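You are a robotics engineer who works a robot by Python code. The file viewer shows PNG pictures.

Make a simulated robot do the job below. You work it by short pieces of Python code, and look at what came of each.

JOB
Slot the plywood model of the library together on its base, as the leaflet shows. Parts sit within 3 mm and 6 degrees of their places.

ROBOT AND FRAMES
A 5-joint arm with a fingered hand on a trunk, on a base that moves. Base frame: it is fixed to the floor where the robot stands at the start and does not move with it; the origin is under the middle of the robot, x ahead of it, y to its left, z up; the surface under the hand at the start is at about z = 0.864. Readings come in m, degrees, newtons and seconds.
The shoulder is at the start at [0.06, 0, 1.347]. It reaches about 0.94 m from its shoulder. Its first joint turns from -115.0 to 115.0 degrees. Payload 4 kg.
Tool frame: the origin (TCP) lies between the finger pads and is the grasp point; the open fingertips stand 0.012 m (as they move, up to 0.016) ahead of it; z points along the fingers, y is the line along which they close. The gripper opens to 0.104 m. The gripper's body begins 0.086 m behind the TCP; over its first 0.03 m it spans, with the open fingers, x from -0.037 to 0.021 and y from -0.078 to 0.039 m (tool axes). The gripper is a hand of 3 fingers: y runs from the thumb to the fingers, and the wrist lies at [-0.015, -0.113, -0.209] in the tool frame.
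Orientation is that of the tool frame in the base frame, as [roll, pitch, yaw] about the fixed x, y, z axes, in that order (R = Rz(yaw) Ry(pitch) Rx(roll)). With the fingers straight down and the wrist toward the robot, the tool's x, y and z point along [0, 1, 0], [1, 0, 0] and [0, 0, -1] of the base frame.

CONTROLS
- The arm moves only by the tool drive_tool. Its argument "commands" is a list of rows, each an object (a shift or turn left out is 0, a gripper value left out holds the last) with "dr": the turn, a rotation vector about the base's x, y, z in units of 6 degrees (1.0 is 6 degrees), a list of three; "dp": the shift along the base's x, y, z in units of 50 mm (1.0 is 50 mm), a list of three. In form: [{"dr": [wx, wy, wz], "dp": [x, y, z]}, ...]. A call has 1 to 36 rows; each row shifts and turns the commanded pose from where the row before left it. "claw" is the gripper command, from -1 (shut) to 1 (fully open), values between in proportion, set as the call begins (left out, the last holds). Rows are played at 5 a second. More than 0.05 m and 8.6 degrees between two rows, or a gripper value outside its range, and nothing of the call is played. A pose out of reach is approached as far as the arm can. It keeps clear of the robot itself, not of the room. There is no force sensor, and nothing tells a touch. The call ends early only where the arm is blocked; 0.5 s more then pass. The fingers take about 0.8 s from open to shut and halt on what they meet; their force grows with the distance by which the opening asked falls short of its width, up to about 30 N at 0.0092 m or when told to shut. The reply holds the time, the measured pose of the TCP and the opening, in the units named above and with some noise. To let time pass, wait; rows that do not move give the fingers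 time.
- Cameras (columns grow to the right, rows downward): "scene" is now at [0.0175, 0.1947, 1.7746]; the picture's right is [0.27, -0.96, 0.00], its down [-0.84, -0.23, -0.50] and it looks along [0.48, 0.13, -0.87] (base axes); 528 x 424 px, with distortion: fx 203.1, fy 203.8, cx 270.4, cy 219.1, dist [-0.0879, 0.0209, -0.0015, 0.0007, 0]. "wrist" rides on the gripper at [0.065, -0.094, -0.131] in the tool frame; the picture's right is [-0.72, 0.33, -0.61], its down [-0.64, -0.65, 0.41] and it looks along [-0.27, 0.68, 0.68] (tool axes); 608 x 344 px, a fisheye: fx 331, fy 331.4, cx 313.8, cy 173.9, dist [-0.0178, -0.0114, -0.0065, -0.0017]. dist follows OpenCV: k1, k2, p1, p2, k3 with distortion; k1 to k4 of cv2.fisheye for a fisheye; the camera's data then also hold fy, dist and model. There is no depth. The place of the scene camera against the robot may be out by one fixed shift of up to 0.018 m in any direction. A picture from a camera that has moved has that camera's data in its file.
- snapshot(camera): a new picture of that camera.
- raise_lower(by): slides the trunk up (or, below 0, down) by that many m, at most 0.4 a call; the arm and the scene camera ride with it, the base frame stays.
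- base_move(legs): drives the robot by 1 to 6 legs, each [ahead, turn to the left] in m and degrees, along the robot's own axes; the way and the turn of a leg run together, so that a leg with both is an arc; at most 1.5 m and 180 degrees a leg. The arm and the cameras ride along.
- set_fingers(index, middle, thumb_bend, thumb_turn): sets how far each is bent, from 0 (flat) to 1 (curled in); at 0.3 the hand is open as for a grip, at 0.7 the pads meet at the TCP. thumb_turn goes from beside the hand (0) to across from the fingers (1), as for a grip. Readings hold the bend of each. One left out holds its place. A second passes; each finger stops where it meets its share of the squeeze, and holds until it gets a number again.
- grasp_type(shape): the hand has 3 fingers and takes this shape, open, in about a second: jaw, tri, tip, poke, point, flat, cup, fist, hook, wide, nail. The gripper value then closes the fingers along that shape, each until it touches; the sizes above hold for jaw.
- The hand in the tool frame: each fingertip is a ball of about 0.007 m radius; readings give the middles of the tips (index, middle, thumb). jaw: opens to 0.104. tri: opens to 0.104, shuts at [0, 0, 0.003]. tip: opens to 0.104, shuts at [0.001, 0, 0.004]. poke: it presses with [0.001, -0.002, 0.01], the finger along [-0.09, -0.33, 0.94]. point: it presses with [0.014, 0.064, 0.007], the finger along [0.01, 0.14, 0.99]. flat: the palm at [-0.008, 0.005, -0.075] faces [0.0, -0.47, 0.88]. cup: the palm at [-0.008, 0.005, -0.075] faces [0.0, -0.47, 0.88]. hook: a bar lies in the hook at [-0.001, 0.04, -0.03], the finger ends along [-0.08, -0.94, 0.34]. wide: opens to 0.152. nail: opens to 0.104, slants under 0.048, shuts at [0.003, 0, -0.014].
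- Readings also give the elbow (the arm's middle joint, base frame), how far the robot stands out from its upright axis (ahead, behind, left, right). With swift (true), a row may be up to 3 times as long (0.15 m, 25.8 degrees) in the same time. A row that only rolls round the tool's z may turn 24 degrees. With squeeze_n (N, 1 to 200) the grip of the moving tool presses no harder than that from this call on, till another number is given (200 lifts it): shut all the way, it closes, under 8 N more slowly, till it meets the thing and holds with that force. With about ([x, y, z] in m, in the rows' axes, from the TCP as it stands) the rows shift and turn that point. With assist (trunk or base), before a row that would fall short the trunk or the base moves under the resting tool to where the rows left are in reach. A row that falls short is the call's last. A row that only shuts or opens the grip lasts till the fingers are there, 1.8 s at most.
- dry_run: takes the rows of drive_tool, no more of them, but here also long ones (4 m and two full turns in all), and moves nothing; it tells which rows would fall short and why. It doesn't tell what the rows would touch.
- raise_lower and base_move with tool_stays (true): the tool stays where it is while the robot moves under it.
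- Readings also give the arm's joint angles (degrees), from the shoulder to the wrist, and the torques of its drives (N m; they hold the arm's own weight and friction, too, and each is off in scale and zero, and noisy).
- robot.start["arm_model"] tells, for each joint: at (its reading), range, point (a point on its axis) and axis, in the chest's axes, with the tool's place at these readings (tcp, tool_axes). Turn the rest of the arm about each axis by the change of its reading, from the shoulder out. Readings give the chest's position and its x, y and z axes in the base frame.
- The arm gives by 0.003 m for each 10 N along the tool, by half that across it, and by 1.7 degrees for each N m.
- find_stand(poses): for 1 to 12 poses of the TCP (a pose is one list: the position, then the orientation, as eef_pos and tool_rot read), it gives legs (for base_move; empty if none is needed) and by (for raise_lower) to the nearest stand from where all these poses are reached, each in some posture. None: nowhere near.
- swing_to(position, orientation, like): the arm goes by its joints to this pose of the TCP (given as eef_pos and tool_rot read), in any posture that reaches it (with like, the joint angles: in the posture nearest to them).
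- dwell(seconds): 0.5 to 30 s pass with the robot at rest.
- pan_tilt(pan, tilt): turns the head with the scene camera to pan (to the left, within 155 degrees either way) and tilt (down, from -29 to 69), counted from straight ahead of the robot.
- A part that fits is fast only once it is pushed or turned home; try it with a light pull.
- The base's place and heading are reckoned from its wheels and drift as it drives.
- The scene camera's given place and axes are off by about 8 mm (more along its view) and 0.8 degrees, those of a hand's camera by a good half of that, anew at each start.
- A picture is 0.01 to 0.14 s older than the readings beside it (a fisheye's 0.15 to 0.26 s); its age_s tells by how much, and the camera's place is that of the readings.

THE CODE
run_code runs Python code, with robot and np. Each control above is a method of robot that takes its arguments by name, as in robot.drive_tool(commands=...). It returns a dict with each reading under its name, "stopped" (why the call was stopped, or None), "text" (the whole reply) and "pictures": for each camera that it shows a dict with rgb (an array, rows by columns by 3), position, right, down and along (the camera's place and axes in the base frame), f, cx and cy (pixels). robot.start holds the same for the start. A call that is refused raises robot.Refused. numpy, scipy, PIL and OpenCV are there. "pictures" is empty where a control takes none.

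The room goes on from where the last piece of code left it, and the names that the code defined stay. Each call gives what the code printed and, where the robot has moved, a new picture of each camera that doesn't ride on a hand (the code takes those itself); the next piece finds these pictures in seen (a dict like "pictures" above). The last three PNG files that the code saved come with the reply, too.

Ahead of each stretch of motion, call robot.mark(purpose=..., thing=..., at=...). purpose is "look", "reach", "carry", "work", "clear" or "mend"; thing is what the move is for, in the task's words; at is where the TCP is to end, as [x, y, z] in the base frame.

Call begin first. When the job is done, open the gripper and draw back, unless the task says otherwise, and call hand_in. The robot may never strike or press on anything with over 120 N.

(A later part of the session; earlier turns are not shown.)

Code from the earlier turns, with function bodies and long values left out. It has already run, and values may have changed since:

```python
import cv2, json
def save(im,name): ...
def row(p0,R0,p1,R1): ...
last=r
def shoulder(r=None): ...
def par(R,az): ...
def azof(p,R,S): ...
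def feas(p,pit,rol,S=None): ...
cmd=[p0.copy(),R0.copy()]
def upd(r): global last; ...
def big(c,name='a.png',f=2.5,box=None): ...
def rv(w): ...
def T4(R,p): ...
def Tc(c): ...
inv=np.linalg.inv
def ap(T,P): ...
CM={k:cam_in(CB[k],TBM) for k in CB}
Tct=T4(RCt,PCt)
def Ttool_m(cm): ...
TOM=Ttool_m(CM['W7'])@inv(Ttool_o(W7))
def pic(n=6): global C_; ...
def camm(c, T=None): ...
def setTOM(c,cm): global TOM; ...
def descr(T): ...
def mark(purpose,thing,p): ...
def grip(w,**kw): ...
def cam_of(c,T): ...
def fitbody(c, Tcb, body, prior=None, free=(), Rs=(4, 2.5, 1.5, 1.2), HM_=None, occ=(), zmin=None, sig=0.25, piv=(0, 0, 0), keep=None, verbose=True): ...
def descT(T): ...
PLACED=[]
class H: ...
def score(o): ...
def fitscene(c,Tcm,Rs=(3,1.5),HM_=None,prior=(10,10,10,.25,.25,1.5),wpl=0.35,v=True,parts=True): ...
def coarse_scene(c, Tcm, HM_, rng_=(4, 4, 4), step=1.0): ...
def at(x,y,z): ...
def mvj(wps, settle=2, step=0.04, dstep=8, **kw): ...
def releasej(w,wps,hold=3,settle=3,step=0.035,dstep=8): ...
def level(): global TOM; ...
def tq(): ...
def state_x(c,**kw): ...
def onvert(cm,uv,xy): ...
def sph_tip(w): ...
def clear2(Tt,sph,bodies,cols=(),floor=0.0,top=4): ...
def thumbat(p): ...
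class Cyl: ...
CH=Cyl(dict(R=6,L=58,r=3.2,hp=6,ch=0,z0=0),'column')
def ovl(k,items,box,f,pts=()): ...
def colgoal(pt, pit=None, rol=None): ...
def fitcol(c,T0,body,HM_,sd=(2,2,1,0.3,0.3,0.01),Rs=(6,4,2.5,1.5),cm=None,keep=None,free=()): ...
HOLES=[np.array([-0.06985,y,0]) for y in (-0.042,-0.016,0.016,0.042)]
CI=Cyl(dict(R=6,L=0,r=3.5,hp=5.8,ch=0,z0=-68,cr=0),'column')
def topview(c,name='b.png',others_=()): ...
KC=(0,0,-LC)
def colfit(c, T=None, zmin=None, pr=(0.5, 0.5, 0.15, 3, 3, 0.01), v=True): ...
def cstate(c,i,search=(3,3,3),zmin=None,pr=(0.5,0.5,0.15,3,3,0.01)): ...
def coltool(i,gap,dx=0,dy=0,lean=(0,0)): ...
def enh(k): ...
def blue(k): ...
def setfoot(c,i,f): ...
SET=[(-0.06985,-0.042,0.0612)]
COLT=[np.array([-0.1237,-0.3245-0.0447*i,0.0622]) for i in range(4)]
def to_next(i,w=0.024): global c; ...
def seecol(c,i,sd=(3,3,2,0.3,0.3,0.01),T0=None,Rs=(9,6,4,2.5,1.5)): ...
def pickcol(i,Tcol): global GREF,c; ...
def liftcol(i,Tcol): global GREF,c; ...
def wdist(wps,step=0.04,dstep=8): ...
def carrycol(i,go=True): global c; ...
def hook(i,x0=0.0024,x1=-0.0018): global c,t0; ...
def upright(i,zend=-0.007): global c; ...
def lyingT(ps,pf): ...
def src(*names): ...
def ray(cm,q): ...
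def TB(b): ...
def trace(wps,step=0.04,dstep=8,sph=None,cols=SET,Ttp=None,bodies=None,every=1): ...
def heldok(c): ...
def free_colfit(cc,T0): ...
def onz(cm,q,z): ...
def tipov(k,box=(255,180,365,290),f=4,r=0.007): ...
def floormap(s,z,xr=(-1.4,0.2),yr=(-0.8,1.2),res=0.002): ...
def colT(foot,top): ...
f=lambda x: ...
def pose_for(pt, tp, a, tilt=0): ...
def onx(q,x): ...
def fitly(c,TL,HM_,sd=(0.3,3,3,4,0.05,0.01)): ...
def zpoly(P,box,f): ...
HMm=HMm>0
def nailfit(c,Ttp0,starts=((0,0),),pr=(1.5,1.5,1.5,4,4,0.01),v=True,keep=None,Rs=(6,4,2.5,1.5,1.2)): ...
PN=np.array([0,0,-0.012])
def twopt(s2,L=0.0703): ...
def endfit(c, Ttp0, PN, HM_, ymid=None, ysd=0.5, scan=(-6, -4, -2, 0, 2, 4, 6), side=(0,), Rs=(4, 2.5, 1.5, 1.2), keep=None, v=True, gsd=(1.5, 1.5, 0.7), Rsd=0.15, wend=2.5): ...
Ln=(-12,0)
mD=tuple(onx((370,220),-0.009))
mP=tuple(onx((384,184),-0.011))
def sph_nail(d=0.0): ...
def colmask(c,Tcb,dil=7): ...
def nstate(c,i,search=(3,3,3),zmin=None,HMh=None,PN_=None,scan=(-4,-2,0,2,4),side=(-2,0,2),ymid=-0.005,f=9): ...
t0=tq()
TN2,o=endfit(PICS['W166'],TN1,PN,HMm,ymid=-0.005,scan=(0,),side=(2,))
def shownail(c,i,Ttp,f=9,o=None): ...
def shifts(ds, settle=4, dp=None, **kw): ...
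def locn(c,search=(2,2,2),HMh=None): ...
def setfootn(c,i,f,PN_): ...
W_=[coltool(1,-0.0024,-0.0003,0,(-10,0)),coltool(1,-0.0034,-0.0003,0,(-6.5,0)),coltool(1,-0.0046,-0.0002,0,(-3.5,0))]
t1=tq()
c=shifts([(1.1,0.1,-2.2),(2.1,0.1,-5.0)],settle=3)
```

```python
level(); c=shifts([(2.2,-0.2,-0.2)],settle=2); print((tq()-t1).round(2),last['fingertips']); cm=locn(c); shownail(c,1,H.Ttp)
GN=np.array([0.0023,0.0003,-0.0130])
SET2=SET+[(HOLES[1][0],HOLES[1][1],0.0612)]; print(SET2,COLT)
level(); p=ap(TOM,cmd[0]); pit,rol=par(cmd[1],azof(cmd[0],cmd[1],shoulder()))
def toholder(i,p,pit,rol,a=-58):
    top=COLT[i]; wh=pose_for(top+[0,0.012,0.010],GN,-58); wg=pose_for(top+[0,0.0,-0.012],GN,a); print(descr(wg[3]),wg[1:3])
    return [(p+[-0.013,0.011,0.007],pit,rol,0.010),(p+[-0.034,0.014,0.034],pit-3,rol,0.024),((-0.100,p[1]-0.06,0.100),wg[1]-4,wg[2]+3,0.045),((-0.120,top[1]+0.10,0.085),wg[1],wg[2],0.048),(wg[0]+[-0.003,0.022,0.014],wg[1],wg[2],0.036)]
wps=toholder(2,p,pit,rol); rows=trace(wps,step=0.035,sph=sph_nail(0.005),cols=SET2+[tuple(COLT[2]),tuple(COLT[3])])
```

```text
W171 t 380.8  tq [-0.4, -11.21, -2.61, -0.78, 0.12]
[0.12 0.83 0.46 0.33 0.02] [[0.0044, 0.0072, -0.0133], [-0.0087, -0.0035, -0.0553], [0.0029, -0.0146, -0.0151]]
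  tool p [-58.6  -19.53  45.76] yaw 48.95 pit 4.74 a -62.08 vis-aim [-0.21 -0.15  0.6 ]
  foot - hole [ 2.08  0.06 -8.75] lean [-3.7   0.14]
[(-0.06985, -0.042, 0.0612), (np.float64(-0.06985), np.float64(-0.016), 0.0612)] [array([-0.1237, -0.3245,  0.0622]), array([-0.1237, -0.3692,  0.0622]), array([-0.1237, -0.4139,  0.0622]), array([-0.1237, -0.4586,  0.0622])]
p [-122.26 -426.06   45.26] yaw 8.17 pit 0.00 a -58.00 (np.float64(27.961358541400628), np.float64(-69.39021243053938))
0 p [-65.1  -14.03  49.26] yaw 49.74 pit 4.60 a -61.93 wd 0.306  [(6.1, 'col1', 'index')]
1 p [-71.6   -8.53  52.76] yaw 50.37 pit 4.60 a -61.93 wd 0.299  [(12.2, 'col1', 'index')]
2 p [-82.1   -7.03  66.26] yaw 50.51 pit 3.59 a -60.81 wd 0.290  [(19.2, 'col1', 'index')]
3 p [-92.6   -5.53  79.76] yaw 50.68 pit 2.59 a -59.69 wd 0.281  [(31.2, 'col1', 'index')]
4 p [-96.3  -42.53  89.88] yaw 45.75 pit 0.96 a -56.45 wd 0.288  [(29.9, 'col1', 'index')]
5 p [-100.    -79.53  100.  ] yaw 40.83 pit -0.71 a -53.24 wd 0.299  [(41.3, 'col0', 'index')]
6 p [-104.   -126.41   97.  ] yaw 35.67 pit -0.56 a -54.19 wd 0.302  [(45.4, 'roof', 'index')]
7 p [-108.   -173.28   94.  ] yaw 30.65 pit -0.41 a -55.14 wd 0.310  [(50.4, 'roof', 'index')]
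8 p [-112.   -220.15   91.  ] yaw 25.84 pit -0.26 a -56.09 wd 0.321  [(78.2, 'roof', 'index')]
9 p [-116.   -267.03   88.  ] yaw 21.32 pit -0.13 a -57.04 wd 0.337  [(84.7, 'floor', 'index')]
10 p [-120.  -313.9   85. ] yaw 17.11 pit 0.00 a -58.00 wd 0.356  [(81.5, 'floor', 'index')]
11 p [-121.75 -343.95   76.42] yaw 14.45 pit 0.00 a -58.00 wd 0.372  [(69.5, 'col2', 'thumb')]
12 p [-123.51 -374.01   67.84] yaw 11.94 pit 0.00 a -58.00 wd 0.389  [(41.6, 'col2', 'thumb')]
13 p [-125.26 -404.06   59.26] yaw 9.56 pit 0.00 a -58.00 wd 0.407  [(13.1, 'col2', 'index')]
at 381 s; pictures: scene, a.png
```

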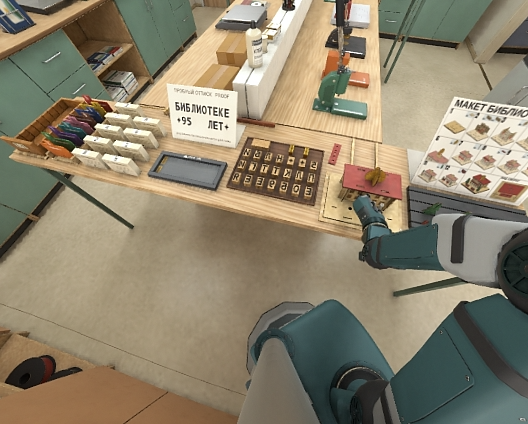

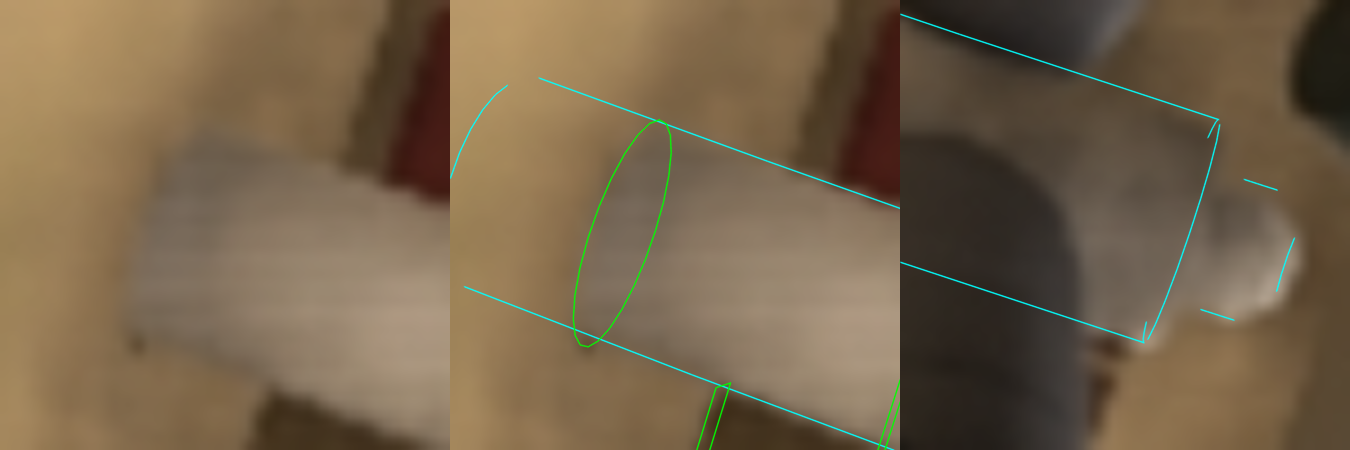

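```python
def sph_n(w):
    h=(w+0.0147)/2; di=h-0.0063; dt=h-0.0165; S=[]
    def chain(pts,name):
        for (a,ra),(b,rb) in zip(pts[:-1],pts[1:]):
            for t in np.linspace(0,1,5): S.append((np.array(a)+(np.array(b)-np.array(a))*t,ra+(rb-ra)*t,name))
    chain([((0.003,-h,-0.0146),0.008),((0.003,-0.039-dt,-0.018),0.010),((0.003,-0.047-0.4*dt,-0.055),0.011),((-0.002,-0.03,-0.08),0.02)],'thumb')
    chain([((0.002,h,-0.0137),0.0075),((0.003,0.017+0.62*di,-0.026),0.009),((0.006,0.033+0.4*di,-0.041),0.009),((0.012,0.03,-0.075),0.011)],'index')
    chain([((-0.009,-0.003,-0.052),0.007),(mD,0.009),(mP,0.0095),((-0.017,0.03,-0.075),0.011)],'middle')
    for x in (-0.022,0.006): chain([((x,0.024,-0.10),0.016),((x,-0.063,-0.11),0.018)],'palm')
    return np.array([s[0] for s in S]),np.array([s[1] for s in S]),[s[2] for s in S]
SET=SET2; Tt=TOM@T4(cmd[1],cmd[0]); print(clear2(Tt,sph_n(0.022),PLACED,SET[:1],top=4))
def toholder(i,Tt,off,a=-58):
    p=Tt[:3,3]; pit,rol=par(cmd[1],azof(cmd[0],cmd[1],shoulder())); ty=Tt[:3,1]*[1,1,0]; ty/=np.linalg.norm(ty); fw=np.array([ty[1],-ty[0],0]); p1=p+ty*off
    top=COLT[i]; wg=pose_for(top+[0,0.0,-0.012],GN,a); print(descr(wg[3]),wg[1:3])
    return [(p1-fw*0.002,pit,rol,0.010),(p1-fw*0.017+[0,0,0.006],pit,rol,0.010),(p1-fw*0.024+[-0.014,-0.004,0.036],pit-3,rol,0.024),((-0.100,p[1]-0.07,0.100),wg[1]-4,wg[2]+3,0.045),((-0.120,top[1]+0.09,0.080),wg[1],wg[2],0.048),(wg[0]+[-0.003,0.022,0.010],wg[1],wg[2],0.030)]
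wps=toholder(2,Tt,-0.0045); rows=trace(wps,step=0.035,sph=sph_n(0.022),cols=SET+[tuple(COLT[2]),tuple(COLT[3])])
```

```text
[(1.9, 'roof', 'middle'), (6.8, 'col0', 'thumb'), (12.8, 'front wall', 'index'), (28.8, 'dome B', 'middle')]
p [-122.26 -426.06   45.26] yaw 8.17 pit 0.00 a -58.00 (np.float64(27.961358541400628), np.float64(-69.39021243053938))
0 p [-63.06 -21.61  45.76] yaw 48.89 pit 4.60 a -61.93 wd 0.309  [(2.7, 'col1', 'middle')]
1 p [-68.72 -16.69  48.76] yaw 49.45 pit 4.60 a -61.93 wd 0.303  [(8.1, 'col1', 'index')]
2 p [-74.37 -11.76  51.76] yaw 50.02 pit 4.60 a -61.93 wd 0.297  [(13.0, 'col1', 'index')]
3 p [-84.01 -11.46  66.76] yaw 50.01 pit 3.59 a -60.81 wd 0.288  [(18.7, 'col1', 'index')]
4 p [-93.65 -11.16  81.76] yaw 50.02 pit 2.59 a -59.69 wd 0.280  [(29.6, 'col1', 'index')]
5 p [-96.83 -50.35  90.88] yaw 44.83 pit 0.96 a -56.45 wd 0.288  [(29.3, 'col1', 'index')]
6 p [-100.    -89.53  100.  ] yaw 39.67 pit -0.71 a -53.24 wd 0.301  [(40.6, 'roof', 'index')]
7 p [-104.   -136.41   96.  ] yaw 34.54 pit -0.56 a -54.19 wd 0.305  [(42.9, 'roof', 'index')]
8 p [-108.   -183.28   92.  ] yaw 29.57 pit -0.41 a -55.14 wd 0.313  [(52.8, 'roof', 'index')]
9 p [-112.   -230.15   88.  ] yaw 24.83 pit -0.26 a -56.09 wd 0.326  [(82.4, 'roof', 'index')]
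10 p [-116.   -277.03   84.  ] yaw 20.38 pit -0.13 a -57.04 wd 0.342  [(81.4, 'floor', 'thumb')]
11 p [-120.  -323.9   80. ] yaw 16.24 pit 0.00 a -58.00 wd 0.362  [(77.0, 'floor', 'thumb')]
12 p [-121.75 -350.62   71.75] yaw 13.91 pit 0.00 a -58.00 wd 0.376  [(62.5, 'col2', 'thumb')]
13 p [-123.51 -377.34   63.51] yaw 11.68 pit 0.00 a -58.00 wd 0.391  [(37.4, 'col2', 'thumb')]
14 p [-125.26 -404.06   55.26] yaw 9.56 pit 0.00 a -58.00 wd 0.408  [(15.7, 'col2', 'index')]
at 381 s; pictures: none, as the robot has not moved
```

```python
mark('reach','column 3',pose_for(COLT[2]-[0,0,0.012],GN,-58)[0]); H.body=None
c=releasej(0.022,wps,hold=2,settle=4); print(last['fingertips']); big(c,'b.png',2.2)
HMn=np.zeros((344,608),np.uint8)
cv2.fillPoly(HMn,[(np.array([(690,440),(730,375),(790,290),(830,255),(905,205),(940,170),(1338,170),(1338,757),(900,757),(690,745),(620,705),(600,660),(640,600),(640,545),(670,518),(720,520),(745,560),(770,520),(760,480),(715,478)])/2.2).astype(np.int32)],1); HMn=HMn>0
def seecoln(c,i,T0=None,sd=(3,3,2,0.3,0.3,0.01),Rs=(7,5,3,2,1.3),span=(-0.004,0,0.004)):
    cm=camm(c); CM[c['name']]=cm; T0=at(*(COLT[i]-[0,0,0.0601])) if T0 is None else T0; best=None
    for dx in span:
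      for dy in span:
        Tb,o,cov=fitbody(c,inv(at(dx,dy,0)@T0)@Tc(cm),CH,prior=sd,Rs=Rs,HM_=HMn,verbose=False)
        if best is None or score(o)>best[0]: best=(score(o),Tb,o)
    _,Tb,o=best; T=Tc(cm)@inv(Tb); Tt=Ttool_m(cm)
    print('  n',len(o['r']),'mad %.2f'%np.median(np.abs(o['r'])),descT(T),'grip point of column in tool',(ap(inv(Tt)@T,[0,0,0.0481])*1e3).round(2))
    save(ovl(c['name'],[(CH,Tb,(0,255,0))],(165,150,385,300),5.5,[o]),'a.png'); return T
Tcol=seecoln(c,2)
```

```text
W172 t 385.8   open 0.0221
[[0.0027, 0.0177, -0.0141], [-0.009, -0.0039, -0.047], [0.0019, -0.0187, -0.0152]]
  n 100 mad 0.13 p [-126.3  -414.45    2.36] rot [-0.2  0.3 -0. ] grip point of column in tool [ 2.07 -5.38  5.81]
at 386 s; pictures: scene, b.png, a.png
```

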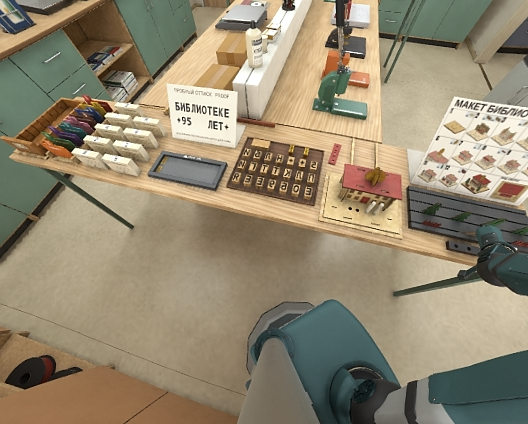

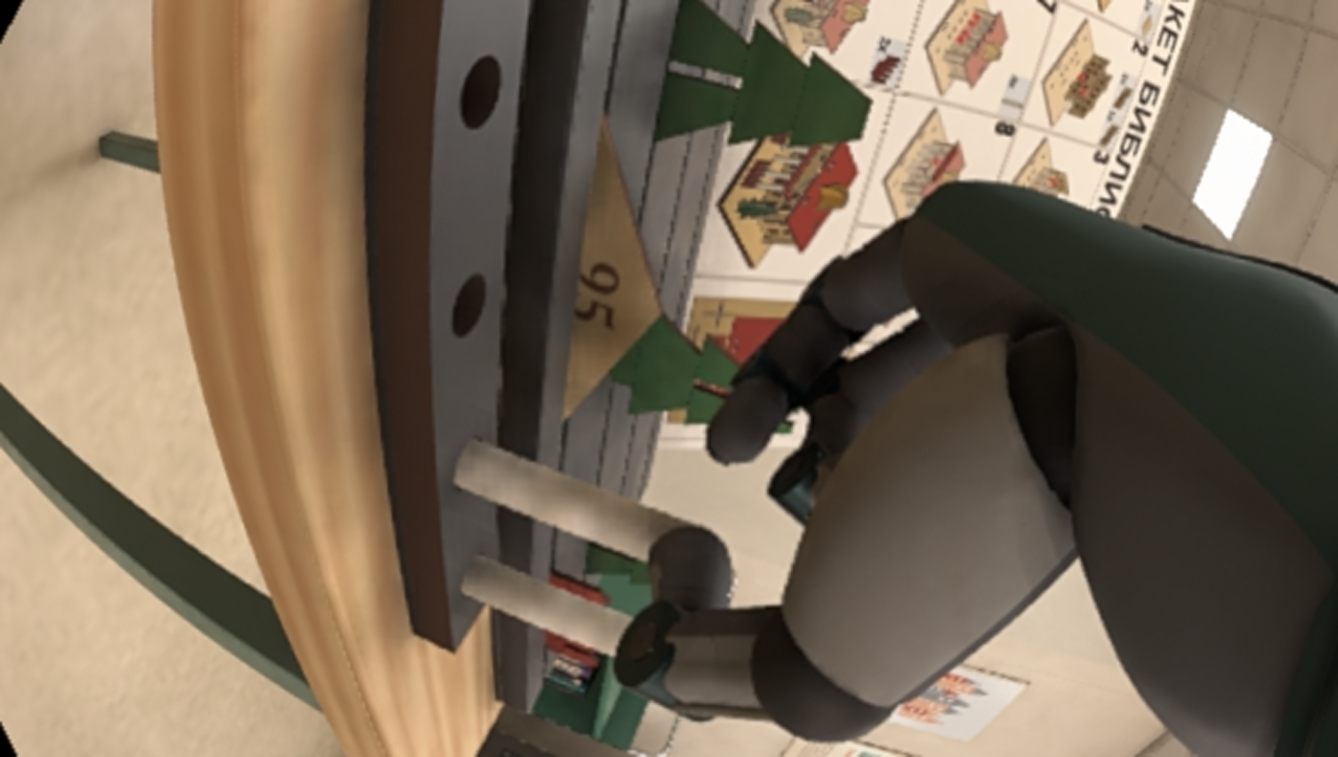

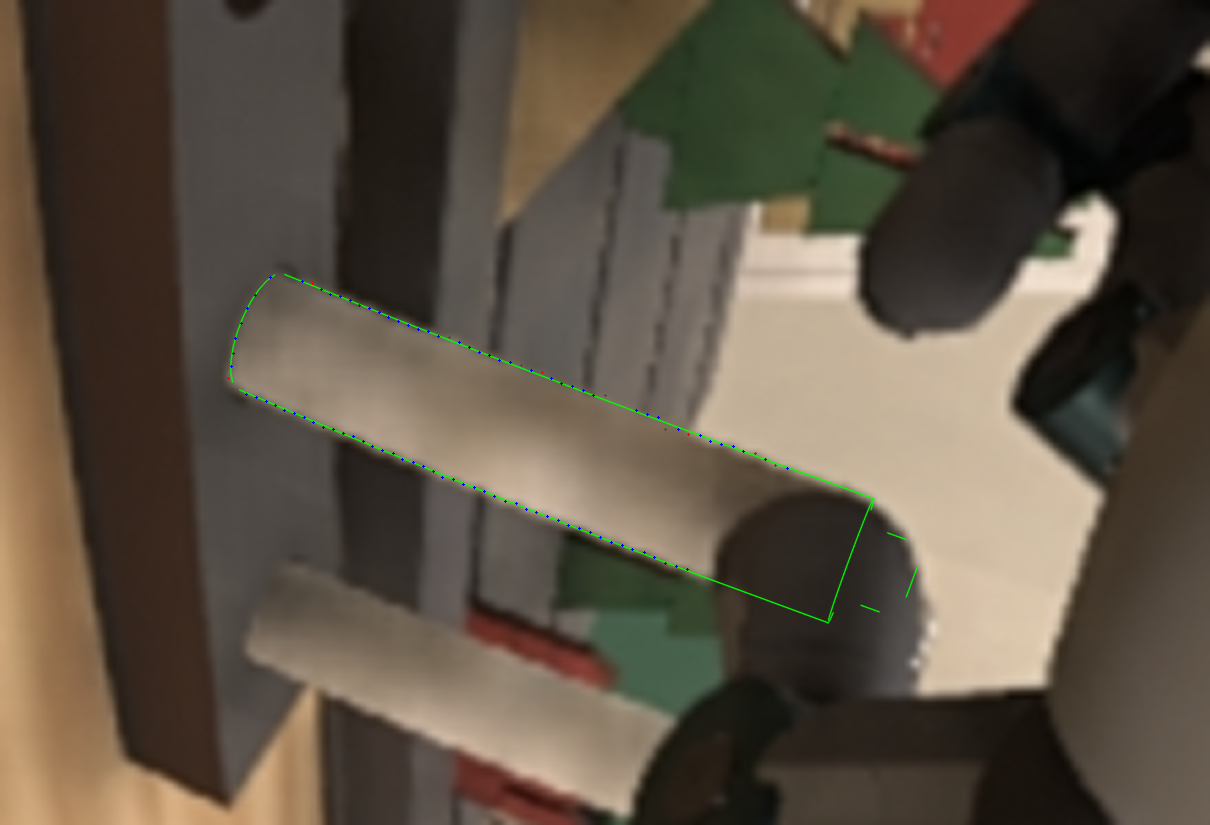

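```python
GN=np.array([0.0020,-0.0005,-0.0135])
def goin(i,Tcol):
    global c
    level(); g=ap(Tcol,[0,0,0.0481]); wg=pose_for(g,GN,-58); ty=wg[3][:3,1]; fw=np.array([ty[1],-ty[0],0])
    c=mvj([(wg[0]-fw*0.009+[0,0,0.002],wg[1],wg[2],0.016),(wg[0],wg[1],wg[2],0.010)],settle=3)
    return seecoln(c,i,T0=Tcol,sd=(2,2,1.5,0.5,0.5,0.01),Rs=(5,3,2,1.3),span=(-0.002,0,0.002))
Tcol2=goin(2,Tcol)
```

```text
W173 t 387.1   open 0.0221 J [-7.7, 32.9, 117.5, -35.2, -69.0]
  n 105 mad 0.15 p [-125.73 -414.51    3.65] rot [ 0.09 -0.1  -0.  ] grip point of column in tool [  0.12  -2.04 -12.65]
at 387 s; pictures: scene, a.png
```

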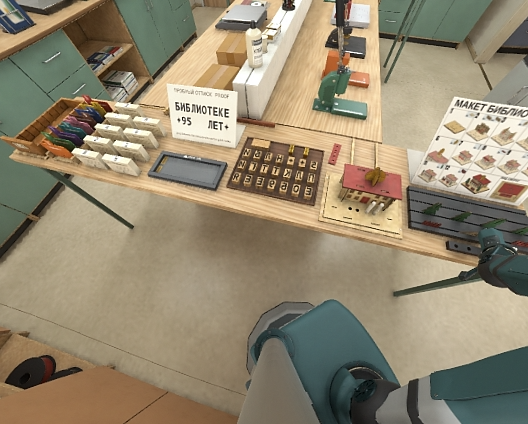

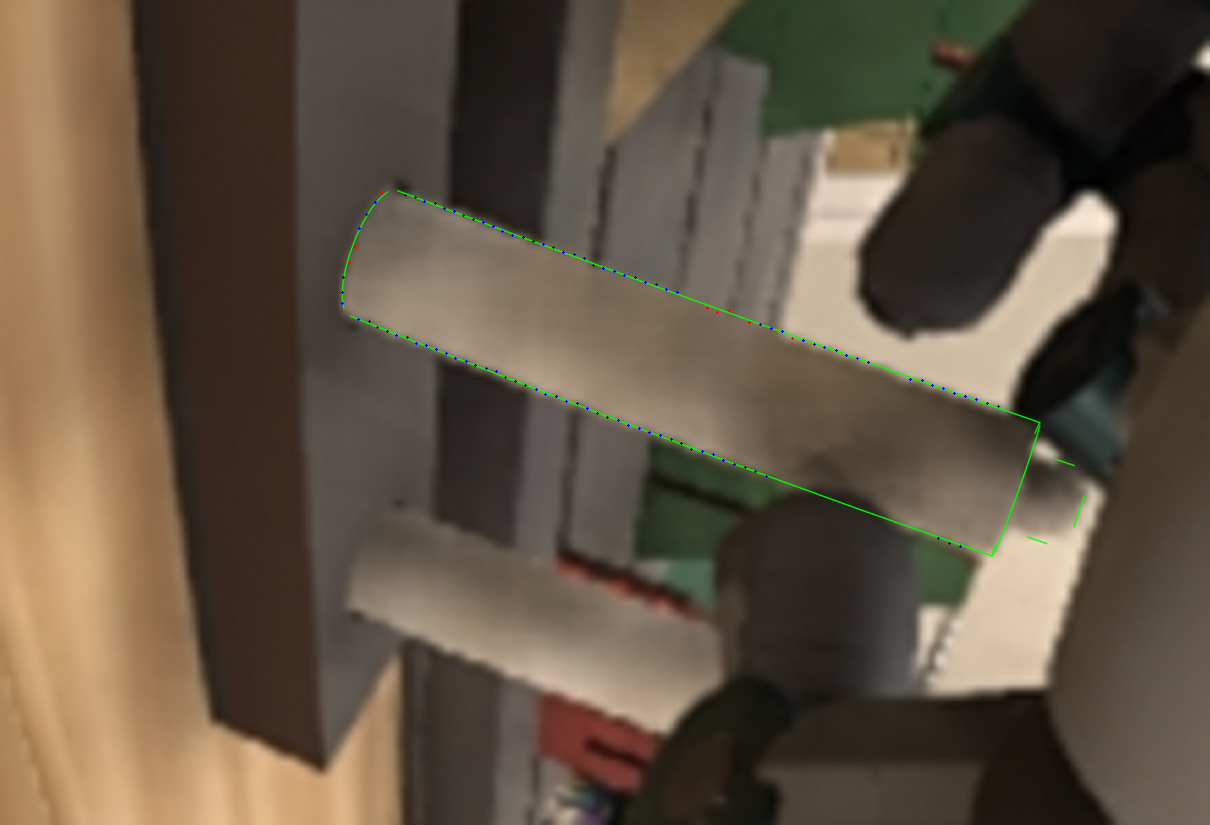

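```python
def centre_and_lift(i,Tcol):
    global c
    Tt=Ttool_m(CM[c['name']]); d=(ap(Tcol,[0,0,0.0481])-ap(Tt,GN))*1e3; d[2]=0; print('d',d.round(2))
    if np.linalg.norm(d)>1.0: c=shifts([tuple(d)],settle=2); Tcol=seecoln(c,i,T0=Tcol,sd=(1,1,1,0.5,0.5,0.01),Rs=(4,2.5,1.3),span=(0,))
    c=grip(None,n=5,squeeze_n=5); Tt=Ttool_m(camm(c)); H.Ttp=inv(Tt)@Tcol@at(0,0,0.0601)
    H.Ttp,o=endfit(c,H.Ttp,PN,HMm,scan=(0,),side=(0,),keep=lambda P,Tb:P[:,2]>-0.057)
    save(ovl(c['name'],[(CI,inv(H.Ttp)@Tct,(0,255,0))],(185,155,385,275),6,[o]),'b.png'); return Tcol
Tcol3=centre_and_lift(2,Tcol2)
```

```text
d [-1.29 -1.92  0.  ]
W174 t 387.7  tq [-0.24, -15.86, -4.81, -1.05, 0.07]
  n 101 mad 0.15 p [-125.78 -414.47    3.88] rot [ 0.82 -1.04 -0.  ] grip point of column in tool [  0.36  -1.07 -12.78]
W175 t 389.8  open 0.0061 [[0.0046, 0.0088, -0.0125], [-0.0079, -0.0027, -0.056], [0.0037, -0.013, -0.0149]] [0.75, 0.99, 0.5, 1.0] tq [-0.21, -15.08, -4.52, -0.86, 0.05]
  67.9 n 94 foot 0 dR 0.04 grip [  0.1  -1.6 -11.5] foot [50.  -0.4 18.7] a_up -58.8 side -1.1
at 390 s; pictures: scene, a.png, b.png
```

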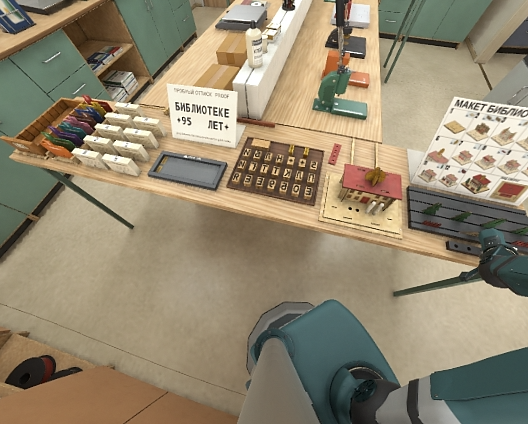

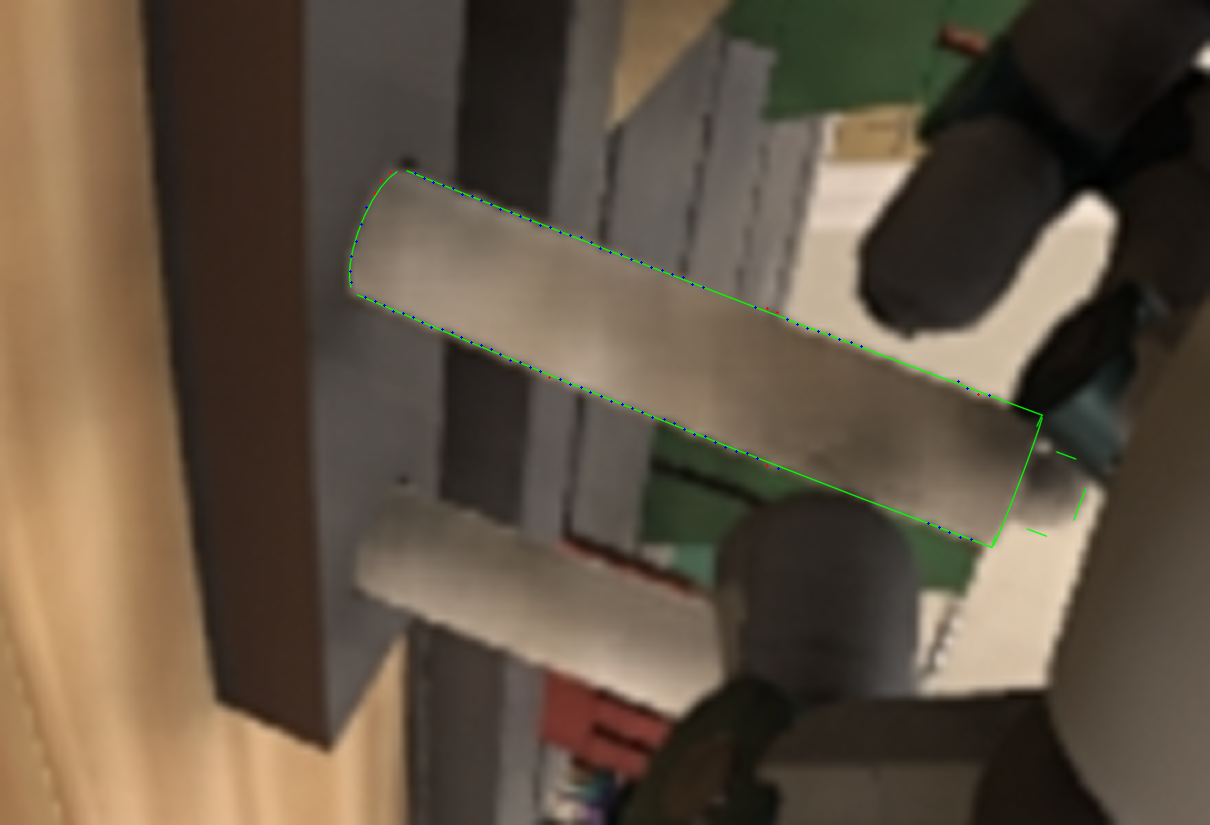

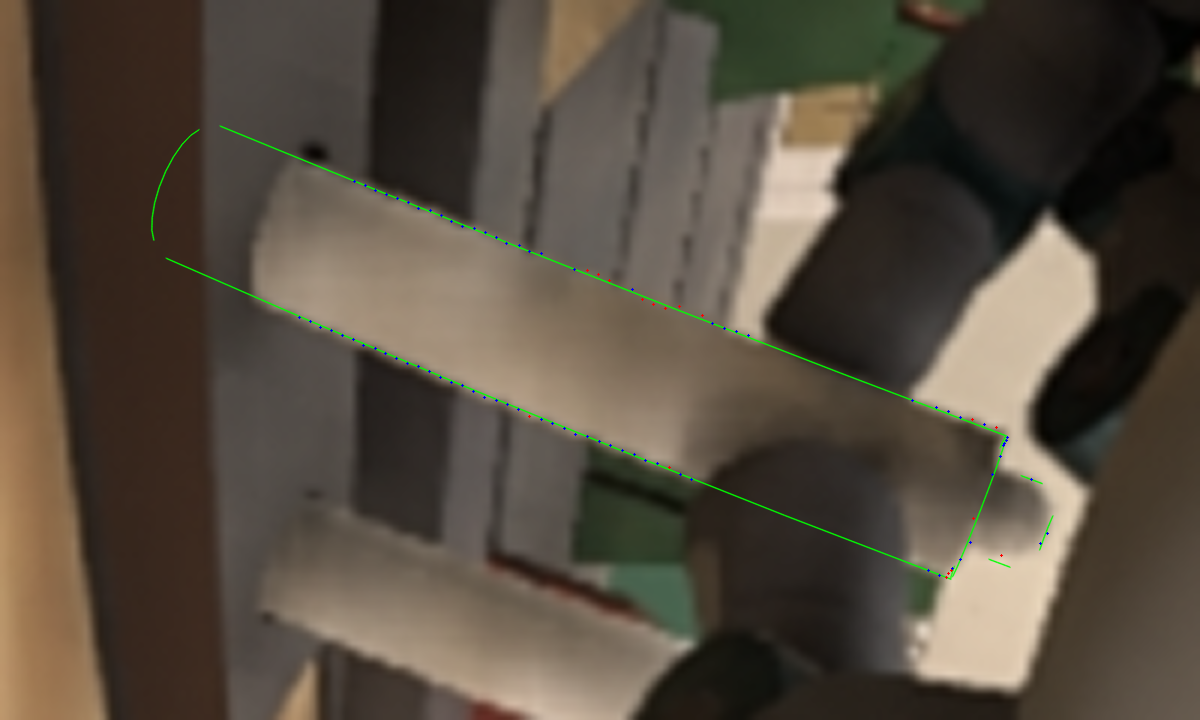

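```python
def tipov2(k,box=(275,170,385,275),f=5):
    im=tipov(k,box,f); return np.clip((im/255.0)**0.6*255,0,255).astype(np.uint8)
save(np.vstack([np.hstack([tipov2('W165'),tipov2('W169')]),np.hstack([tipov2('W174'),tipov2('W175')])]),'a.png')
```

```text
at 390 s; pictures: a.png
```

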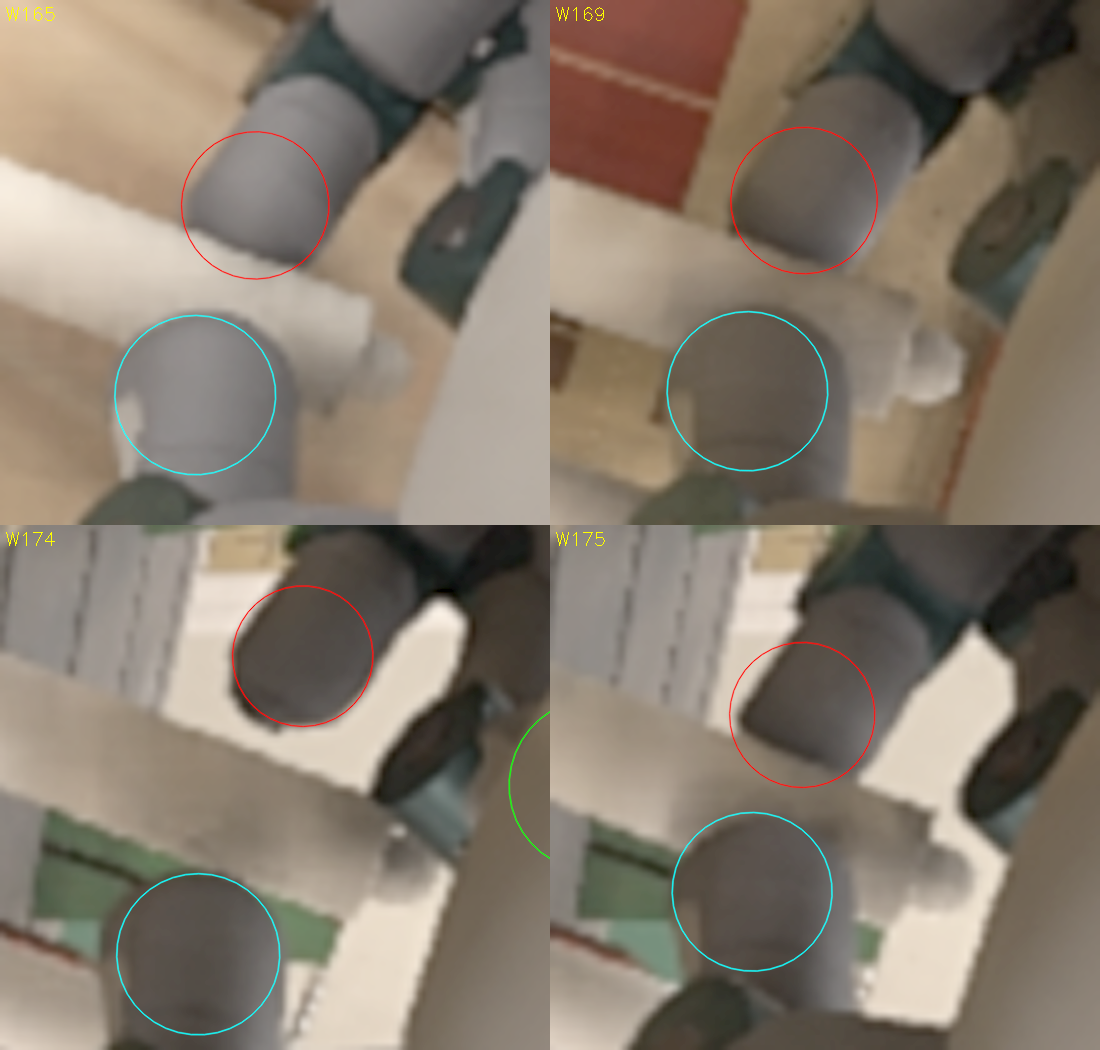

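```python
H.body=CI; H.Tcb=inv(H.Ttp)@Tct
def carryn(i,go=True):
    global c
    level(); y=HOLES[i][1]; p=ap(TOM,cmd[0]); pit,rol=par(cmd[1],azof(cmd[0],cmd[1],shoulder()))
    W_=[coltool(i,0.036,-0.042,-0.22-y,(0,0)),coltool(i,0.030,-0.036,-0.08-y,(-2,0)),coltool(i,0.022,-0.032,-0.022,(-6,0)),coltool(i,0.013,-0.012,-0.002,(-10,0)),coltool(i,0.0055,0.002,0,Ln)]
    wps=[(p+[0,0,0.016],pit,rol,0.008),(p+[0.001,0.010,0.036],pit,rol,0.024)]+[w[:3]+(st,) for w,st in zip(W_,(0.042,0.045,0.036,0.026,0.010))]
    rows=trace(wps,sph=sph_nail(),Ttp=H.Ttp,cols=SET)
    if not go: return
    mark('carry','column %d'%(i+1),coltool(i,-0.0085,0,0,(0,0))[0]); c=mvj(wps,settle=4); print(last['fingertips'])
carryn(2,go=False)
```

```text
0 p [-123.9  -425.81   53.58] yaw 7.88 pit 0.16 a -57.58 wd 0.424 [-126. -415.    1.] [(50.2, 'floor', 'index')]
1 p [-123.9  -425.81   61.58] yaw 7.88 pit 0.16 a -57.58 wd 0.423 [-126. -415.    9.] [(58.2, 'floor', 'index')]
2 p [-122.9  -415.81   81.58] yaw 8.65 pit 0.16 a -57.58 wd 0.417 [-125. -405.   29.] [(78.2, 'floor', 'index')]
3 p [-119.55 -378.28   82.95] yaw 11.81 pit -0.10 a -57.82 wd 0.395 [-122. -368.   31.] [(79.5, 'floor', 'index')]
4 p [-116.19 -340.75   84.32] yaw 15.19 pit -0.36 a -58.06 wd 0.375 [-120. -331.   32.] [(80.8, 'floor', 'index')]
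5 p [-112.83 -303.22   85.68] yaw 18.78 pit -0.62 a -58.30 wd 0.357 [-117. -294.   33.] [(82.1, 'floor', 'index')]
6 p [-109.47 -265.69   87.05] yaw 22.57 pit -0.88 a -58.54 wd 0.340 [-114. -257.   35.] [(83.3, 'floor', 'index')]
7 p [-106.11 -228.16   88.41] yaw 26.57 pit -1.14 a -58.78 wd 0.326 [-112. -220.   36.] [(76.8, 'roof', 'index')]
8 p [-104.57 -192.7    86.97] yaw 30.24 pit -0.77 a -59.12 wd 0.312 [-110. -185.   34.] [(57.6, 'roof', 'index')]
9 p [-103.04 -157.24   85.53] yaw 34.08 pit -0.40 a -59.45 wd 0.300 [-109. -150.   33.] [(41.3, 'roof', 'index')]
10 p [-101.5  -121.78   84.09] yaw 38.06 pit -0.03 a -59.79 wd 0.290 [-107. -115.   31.] [(39.5, 'col0', 'index')]
11 p [-99.96 -86.32  82.65] yaw 42.14 pit 0.35 a -60.12 wd 0.283 [-106.  -80.   30.] [(30.3, 'col0', 'index')]
12 p [-99.56 -61.22  80.11] yaw 45.16 pit 1.11 a -61.23 wd 0.277 [-105.  -55.   27.] [(28.1, 'col0', 'index')]
13 p [-99.16 -36.12  77.57] yaw 48.23 pit 1.87 a -62.35 wd 0.273 [-103.  -31.   25.] [(27.6, 'col1', 'index')]
14 p [-98.76 -11.02  75.03] yaw 51.31 pit 2.62 a -63.47 wd 0.270 [-102.   -6.   22.] [(31.1, 'col1', 'index')]
15 p [-90.53  -0.83  70.59] yaw 52.67 pit 3.71 a -65.18 wd 0.276 [-92.   4.  17.] [(29.0, 'col1', 'index')]
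16 p [-82.3    9.36  66.15] yaw 54.01 pit 4.80 a -66.90 wd 0.282 [-82.  14.  13.] [(26.2, 'col1', 'thumb')]
17 p [-76.23  10.38  62.38] yaw 54.18 pit 5.38 a -67.74 wd 0.288 [-75.  15.   9.] [(21.2, 'col1', 'thumb')]
18 p [-70.17  11.39  58.6 ] yaw 54.35 pit 5.96 a -68.58 wd 0.294 [-68.  16.   6.] [(16.7, 'roof', 'middle')]
at 390 s; pictures: none, as the robot has not moved
```

```python
import io,contextlib
with contextlib.redirect_stdout(io.StringIO()) as f_: carryn(2)
print('\n'.join(f_.getvalue().split('\n')[-3:]))
cm=nstate(c,2,search=(4,4,4),ymid=float(np.array(last['fingertips'])[[0,2],1].mean())-0.001,side=(-4,-2,0,2,4)); big(c,'b.png',4,box=(150,120,400,320))
```

```text
W176 t 393.7  ['out of reach, approached as far as the arm can: row 15 (row 15: joint 3 at its end (1 is at the shoulder); short by 0.024 m and 4.0 degrees)'] open 0.0059 J [-47.2, 15.7, 146.7, -51.8, -70.9]
[[0.0046, 0.0088, -0.0125], [-0.0079, -0.0027, -0.056], [0.0037, -0.013, -0.0149]]

  scene plate:194/0.13 front wall:400/0.18 side wall L:122/0.63 side wall R:110/0.67 roof:132/0.32 e [ 1.19  0.35 -0.56 -0.13  0.19 -0.2 ] sd [0.19 0.1  0.09 0.05 0.07 0.1 ]
  tool p [-100.83  -32.51   76.97] yaw 48.55 pit 2.25 a -62.37 vis-aim [-30.66 -43.9   18.37]
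  105.4 n 124 foot 9 dR -0.06 grip [  1.9  -3.9 -14.4] foot [50.9 -5.6 17.1] a_up -57.3 side 1.7
  105.3 n 124 foot 9 dR -0.07 grip [  1.9  -3.9 -14.4] foot [50.9 -5.6 17.1] a_up -57.4 side 1.7
  105.0 n 123 foot 9 dR -0.07 grip [  1.9  -3.9 -14.4] foot [50.9 -5.6 17.1] a_up -57.3 side 1.7
  foot - hole [-39.67 -45.53  23.75] lean [-4.12  2.92]
at 394 s; pictures: scene, a.png, b.png
```

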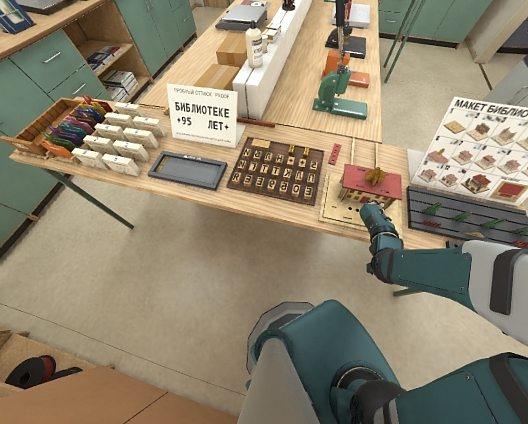

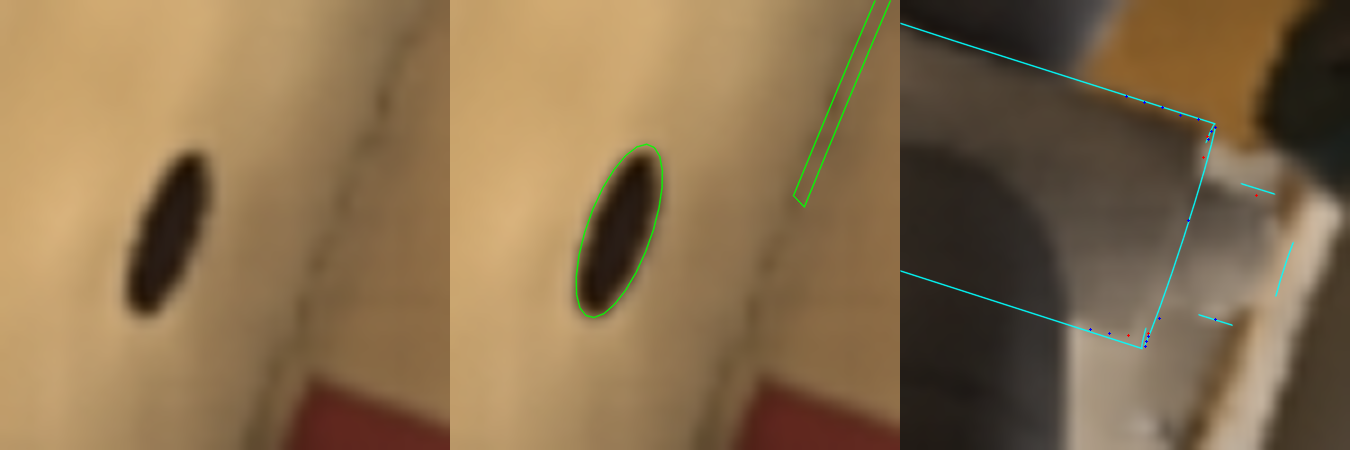

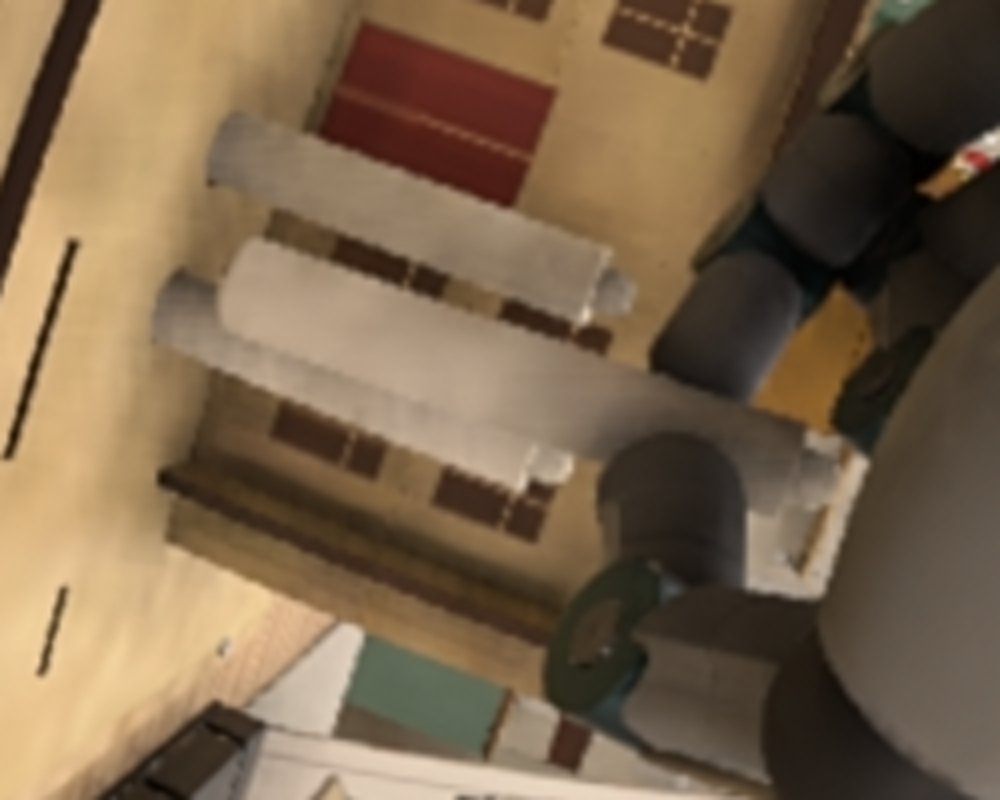

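```python
i=2; level()
W_=[coltool(i,0.020,-0.026,-0.020,(-5,0))+(0.020,),coltool(i,0.012,-0.008,-0.002,(-10,0))+(0.020,),coltool(i,0.0045,0.0025,0,Ln)+(0.009,)]
wps=[w[:3]+w[4:] for w in W_]; rows=trace(wps,sph=sph_nail(),Ttp=H.Ttp,cols=SET); txt=robot.dry_run(commands=rows)['text']; print(txt[:200])
if txt.startswith('every'):
    c=mvj(wps,settle=4); ymid=float(np.array(last['fingertips'])[[0,2],1].mean())-0.001; cm=nstate(c,2,search=(3,3,3),ymid=ymid,side=(-2,0,2))
```

```text
0 p [-94.33 -20.93  75.06] yaw 49.37 pit 3.50 a -61.73 wd 0.277 [-103.  -17.   22.] [(23.5, 'col1', 'index')]
1 p [-87.83  -9.35  73.15] yaw 50.07 pit 4.92 a -61.18 wd 0.282 [-96.  -4.  20.] [(22.7, 'col1', 'index')]
2 p [-81.08  -0.1   69.41] yaw 51.41 pit 6.39 a -63.25 wd 0.286 [-87.   5.  16.] [(22.6, 'col1', 'thumb')]
3 p [-74.34   9.15  65.68] yaw 52.76 pit 7.84 a -65.33 wd 0.290 [-78.  14.  12.] [(19.7, 'col1', 'thumb')]
4 p [-70.03  10.18  61.98] yaw 52.99 pit 8.44 a -66.17 wd 0.294 [-73.  15.   8.] [(15.9, 'roof', 'middle')]
5 p [-65.73  11.2   58.28] yaw 53.22 pit 9.03 a -67.00 wd 0.299 [-67.  16.   4.] [(12.0, 'roof', 'middle')]
every row is in reach
fingertips at the last pose, as now bent (base frame): [[0.267, 0.304, 0.935], [0.233, 0.286, 0.96], [0.266, 0.282, 0.933]]
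W177 t 396.4   open 0.0059 J [-51.9, 27.3, 142.1, -67.0, -68.5]
  scene plate:220/0.16 front wall:319/0.18 side wall L:131/0.49 side wall R:34/0.35 roof:17/0.55 dome B:10/0.56 e [ 0.05  0.17 -0.62 -0.11  0.33  0.04] sd [0.21 0.12 0.07 0.04 0.05 0.13]
  tool p [-66.66  11.12  60.11] yaw 52.91 pit 9.37 a -67.18 vis-aim [-0.93 -0.08  1.84]
  108.0 n 129 foot 9 dR 0.01 grip [  1.8  -3.8 -14.2] foot [50.4 -5.  18. ] a_up -56.5 side 1.2
  108.0 n 129 foot 9 dR 0.01 grip [  1.8  -3.8 -14.2] foot [50.4 -5.  18. ] a_up -56.5 side 1.2
  108.0 n 129 foot 9 dR 0.01 grip [  1.8  -3.8 -14.2] foot [50.4 -5.  18. ] a_up -56.5 side 1.2
  foot - hole [ 3.09 -0.06  6.55] lean [-13.34   0.02]
at 396 s; pictures: scene, a.png
```

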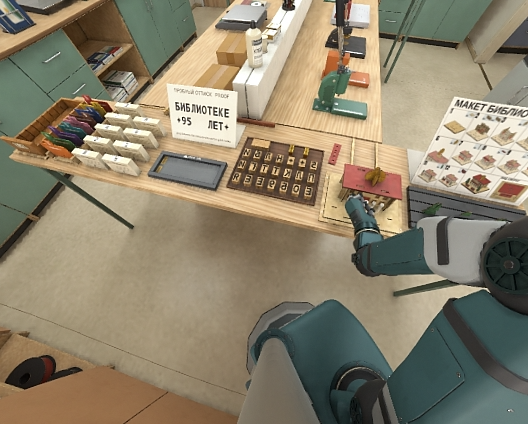

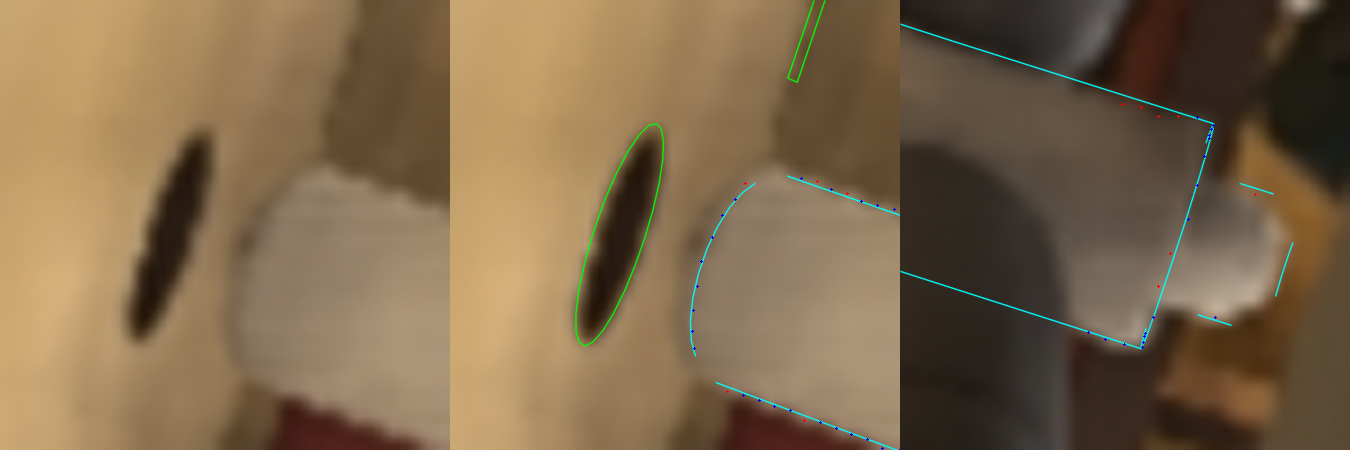

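```python
level(); mark('work','column 3',coltool(2,-0.0085,0,0,(0,0))[0]); t0=tq(); TN3=H.Ttp.copy()
c=shifts([(0.2,0,-3.3),(0.3,0,-5.4)],settle=3); print((tq()-t0).round(2)); cm=locn(c); shownail(c,2,H.Ttp)
```

```text
W178 t 397.5  tq [-0.32, -13.03, -2.7, -1.11, 0.07]
[-0.14 -1.03  0.22  0.04  0.03]
  tool p [-66.23  11.39  54.21] yaw 52.99 pit 9.41 a -67.16 vis-aim [ 0.13  0.27 -0.5 ]
  foot - hole [3.52 0.25 0.65] lean [-13.34  -0.05]
at 398 s; pictures: scene, a.png
```

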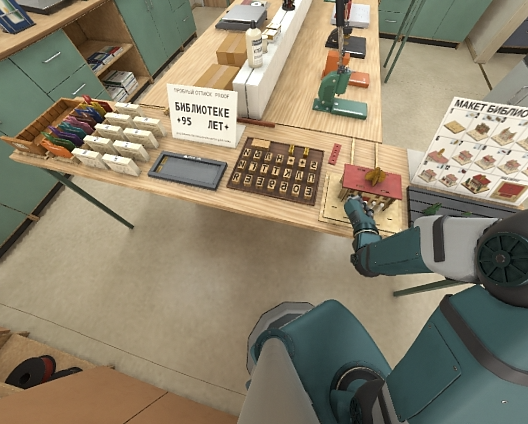

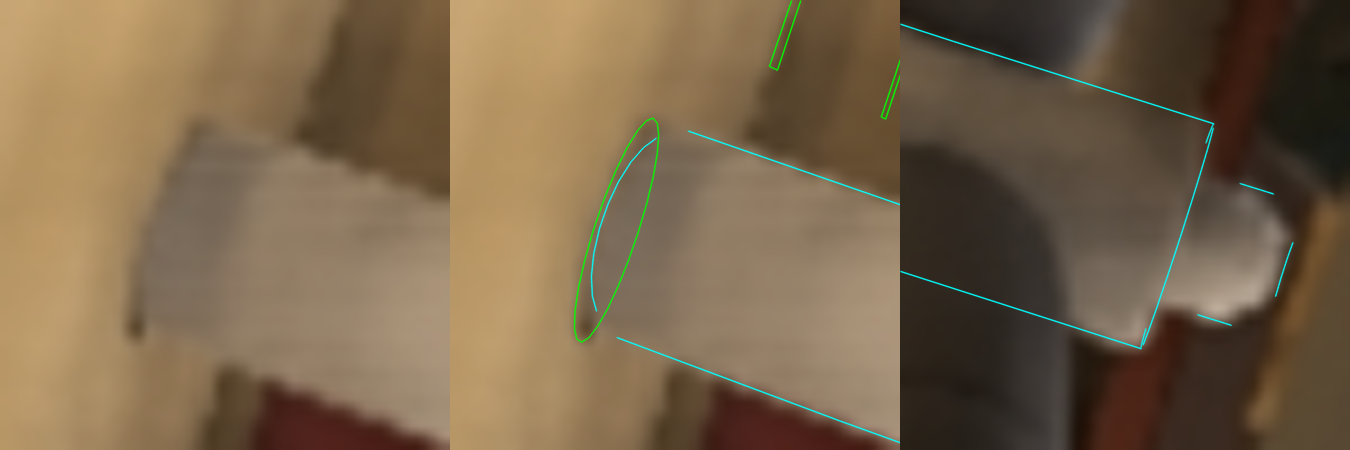

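```python
level(); c=shifts([(-2.4,-0.1,-0.2),(-4.3,-0.2,-0.5),(-5.7,-0.2,-1.3)],settle=3); print((tq()-t0).round(2)); cm=locn(c); shownail(c,2,H.Ttp)
```

```text
W179 t 398.8  tq [-0.29, -12.23, -2.49, -1.1, 0.05]
[-0.11 -0.23  0.43  0.05  0.01]
  tool p [-71.02  11.3   52.57] yaw 52.94 pit 9.44 a -67.17 vis-aim [ 0.91  0.11 -0.34]
  foot - hole [-1.24  0.17 -0.98] lean [-13.38  -0.05]
at 399 s; pictures: scene, a.png
```

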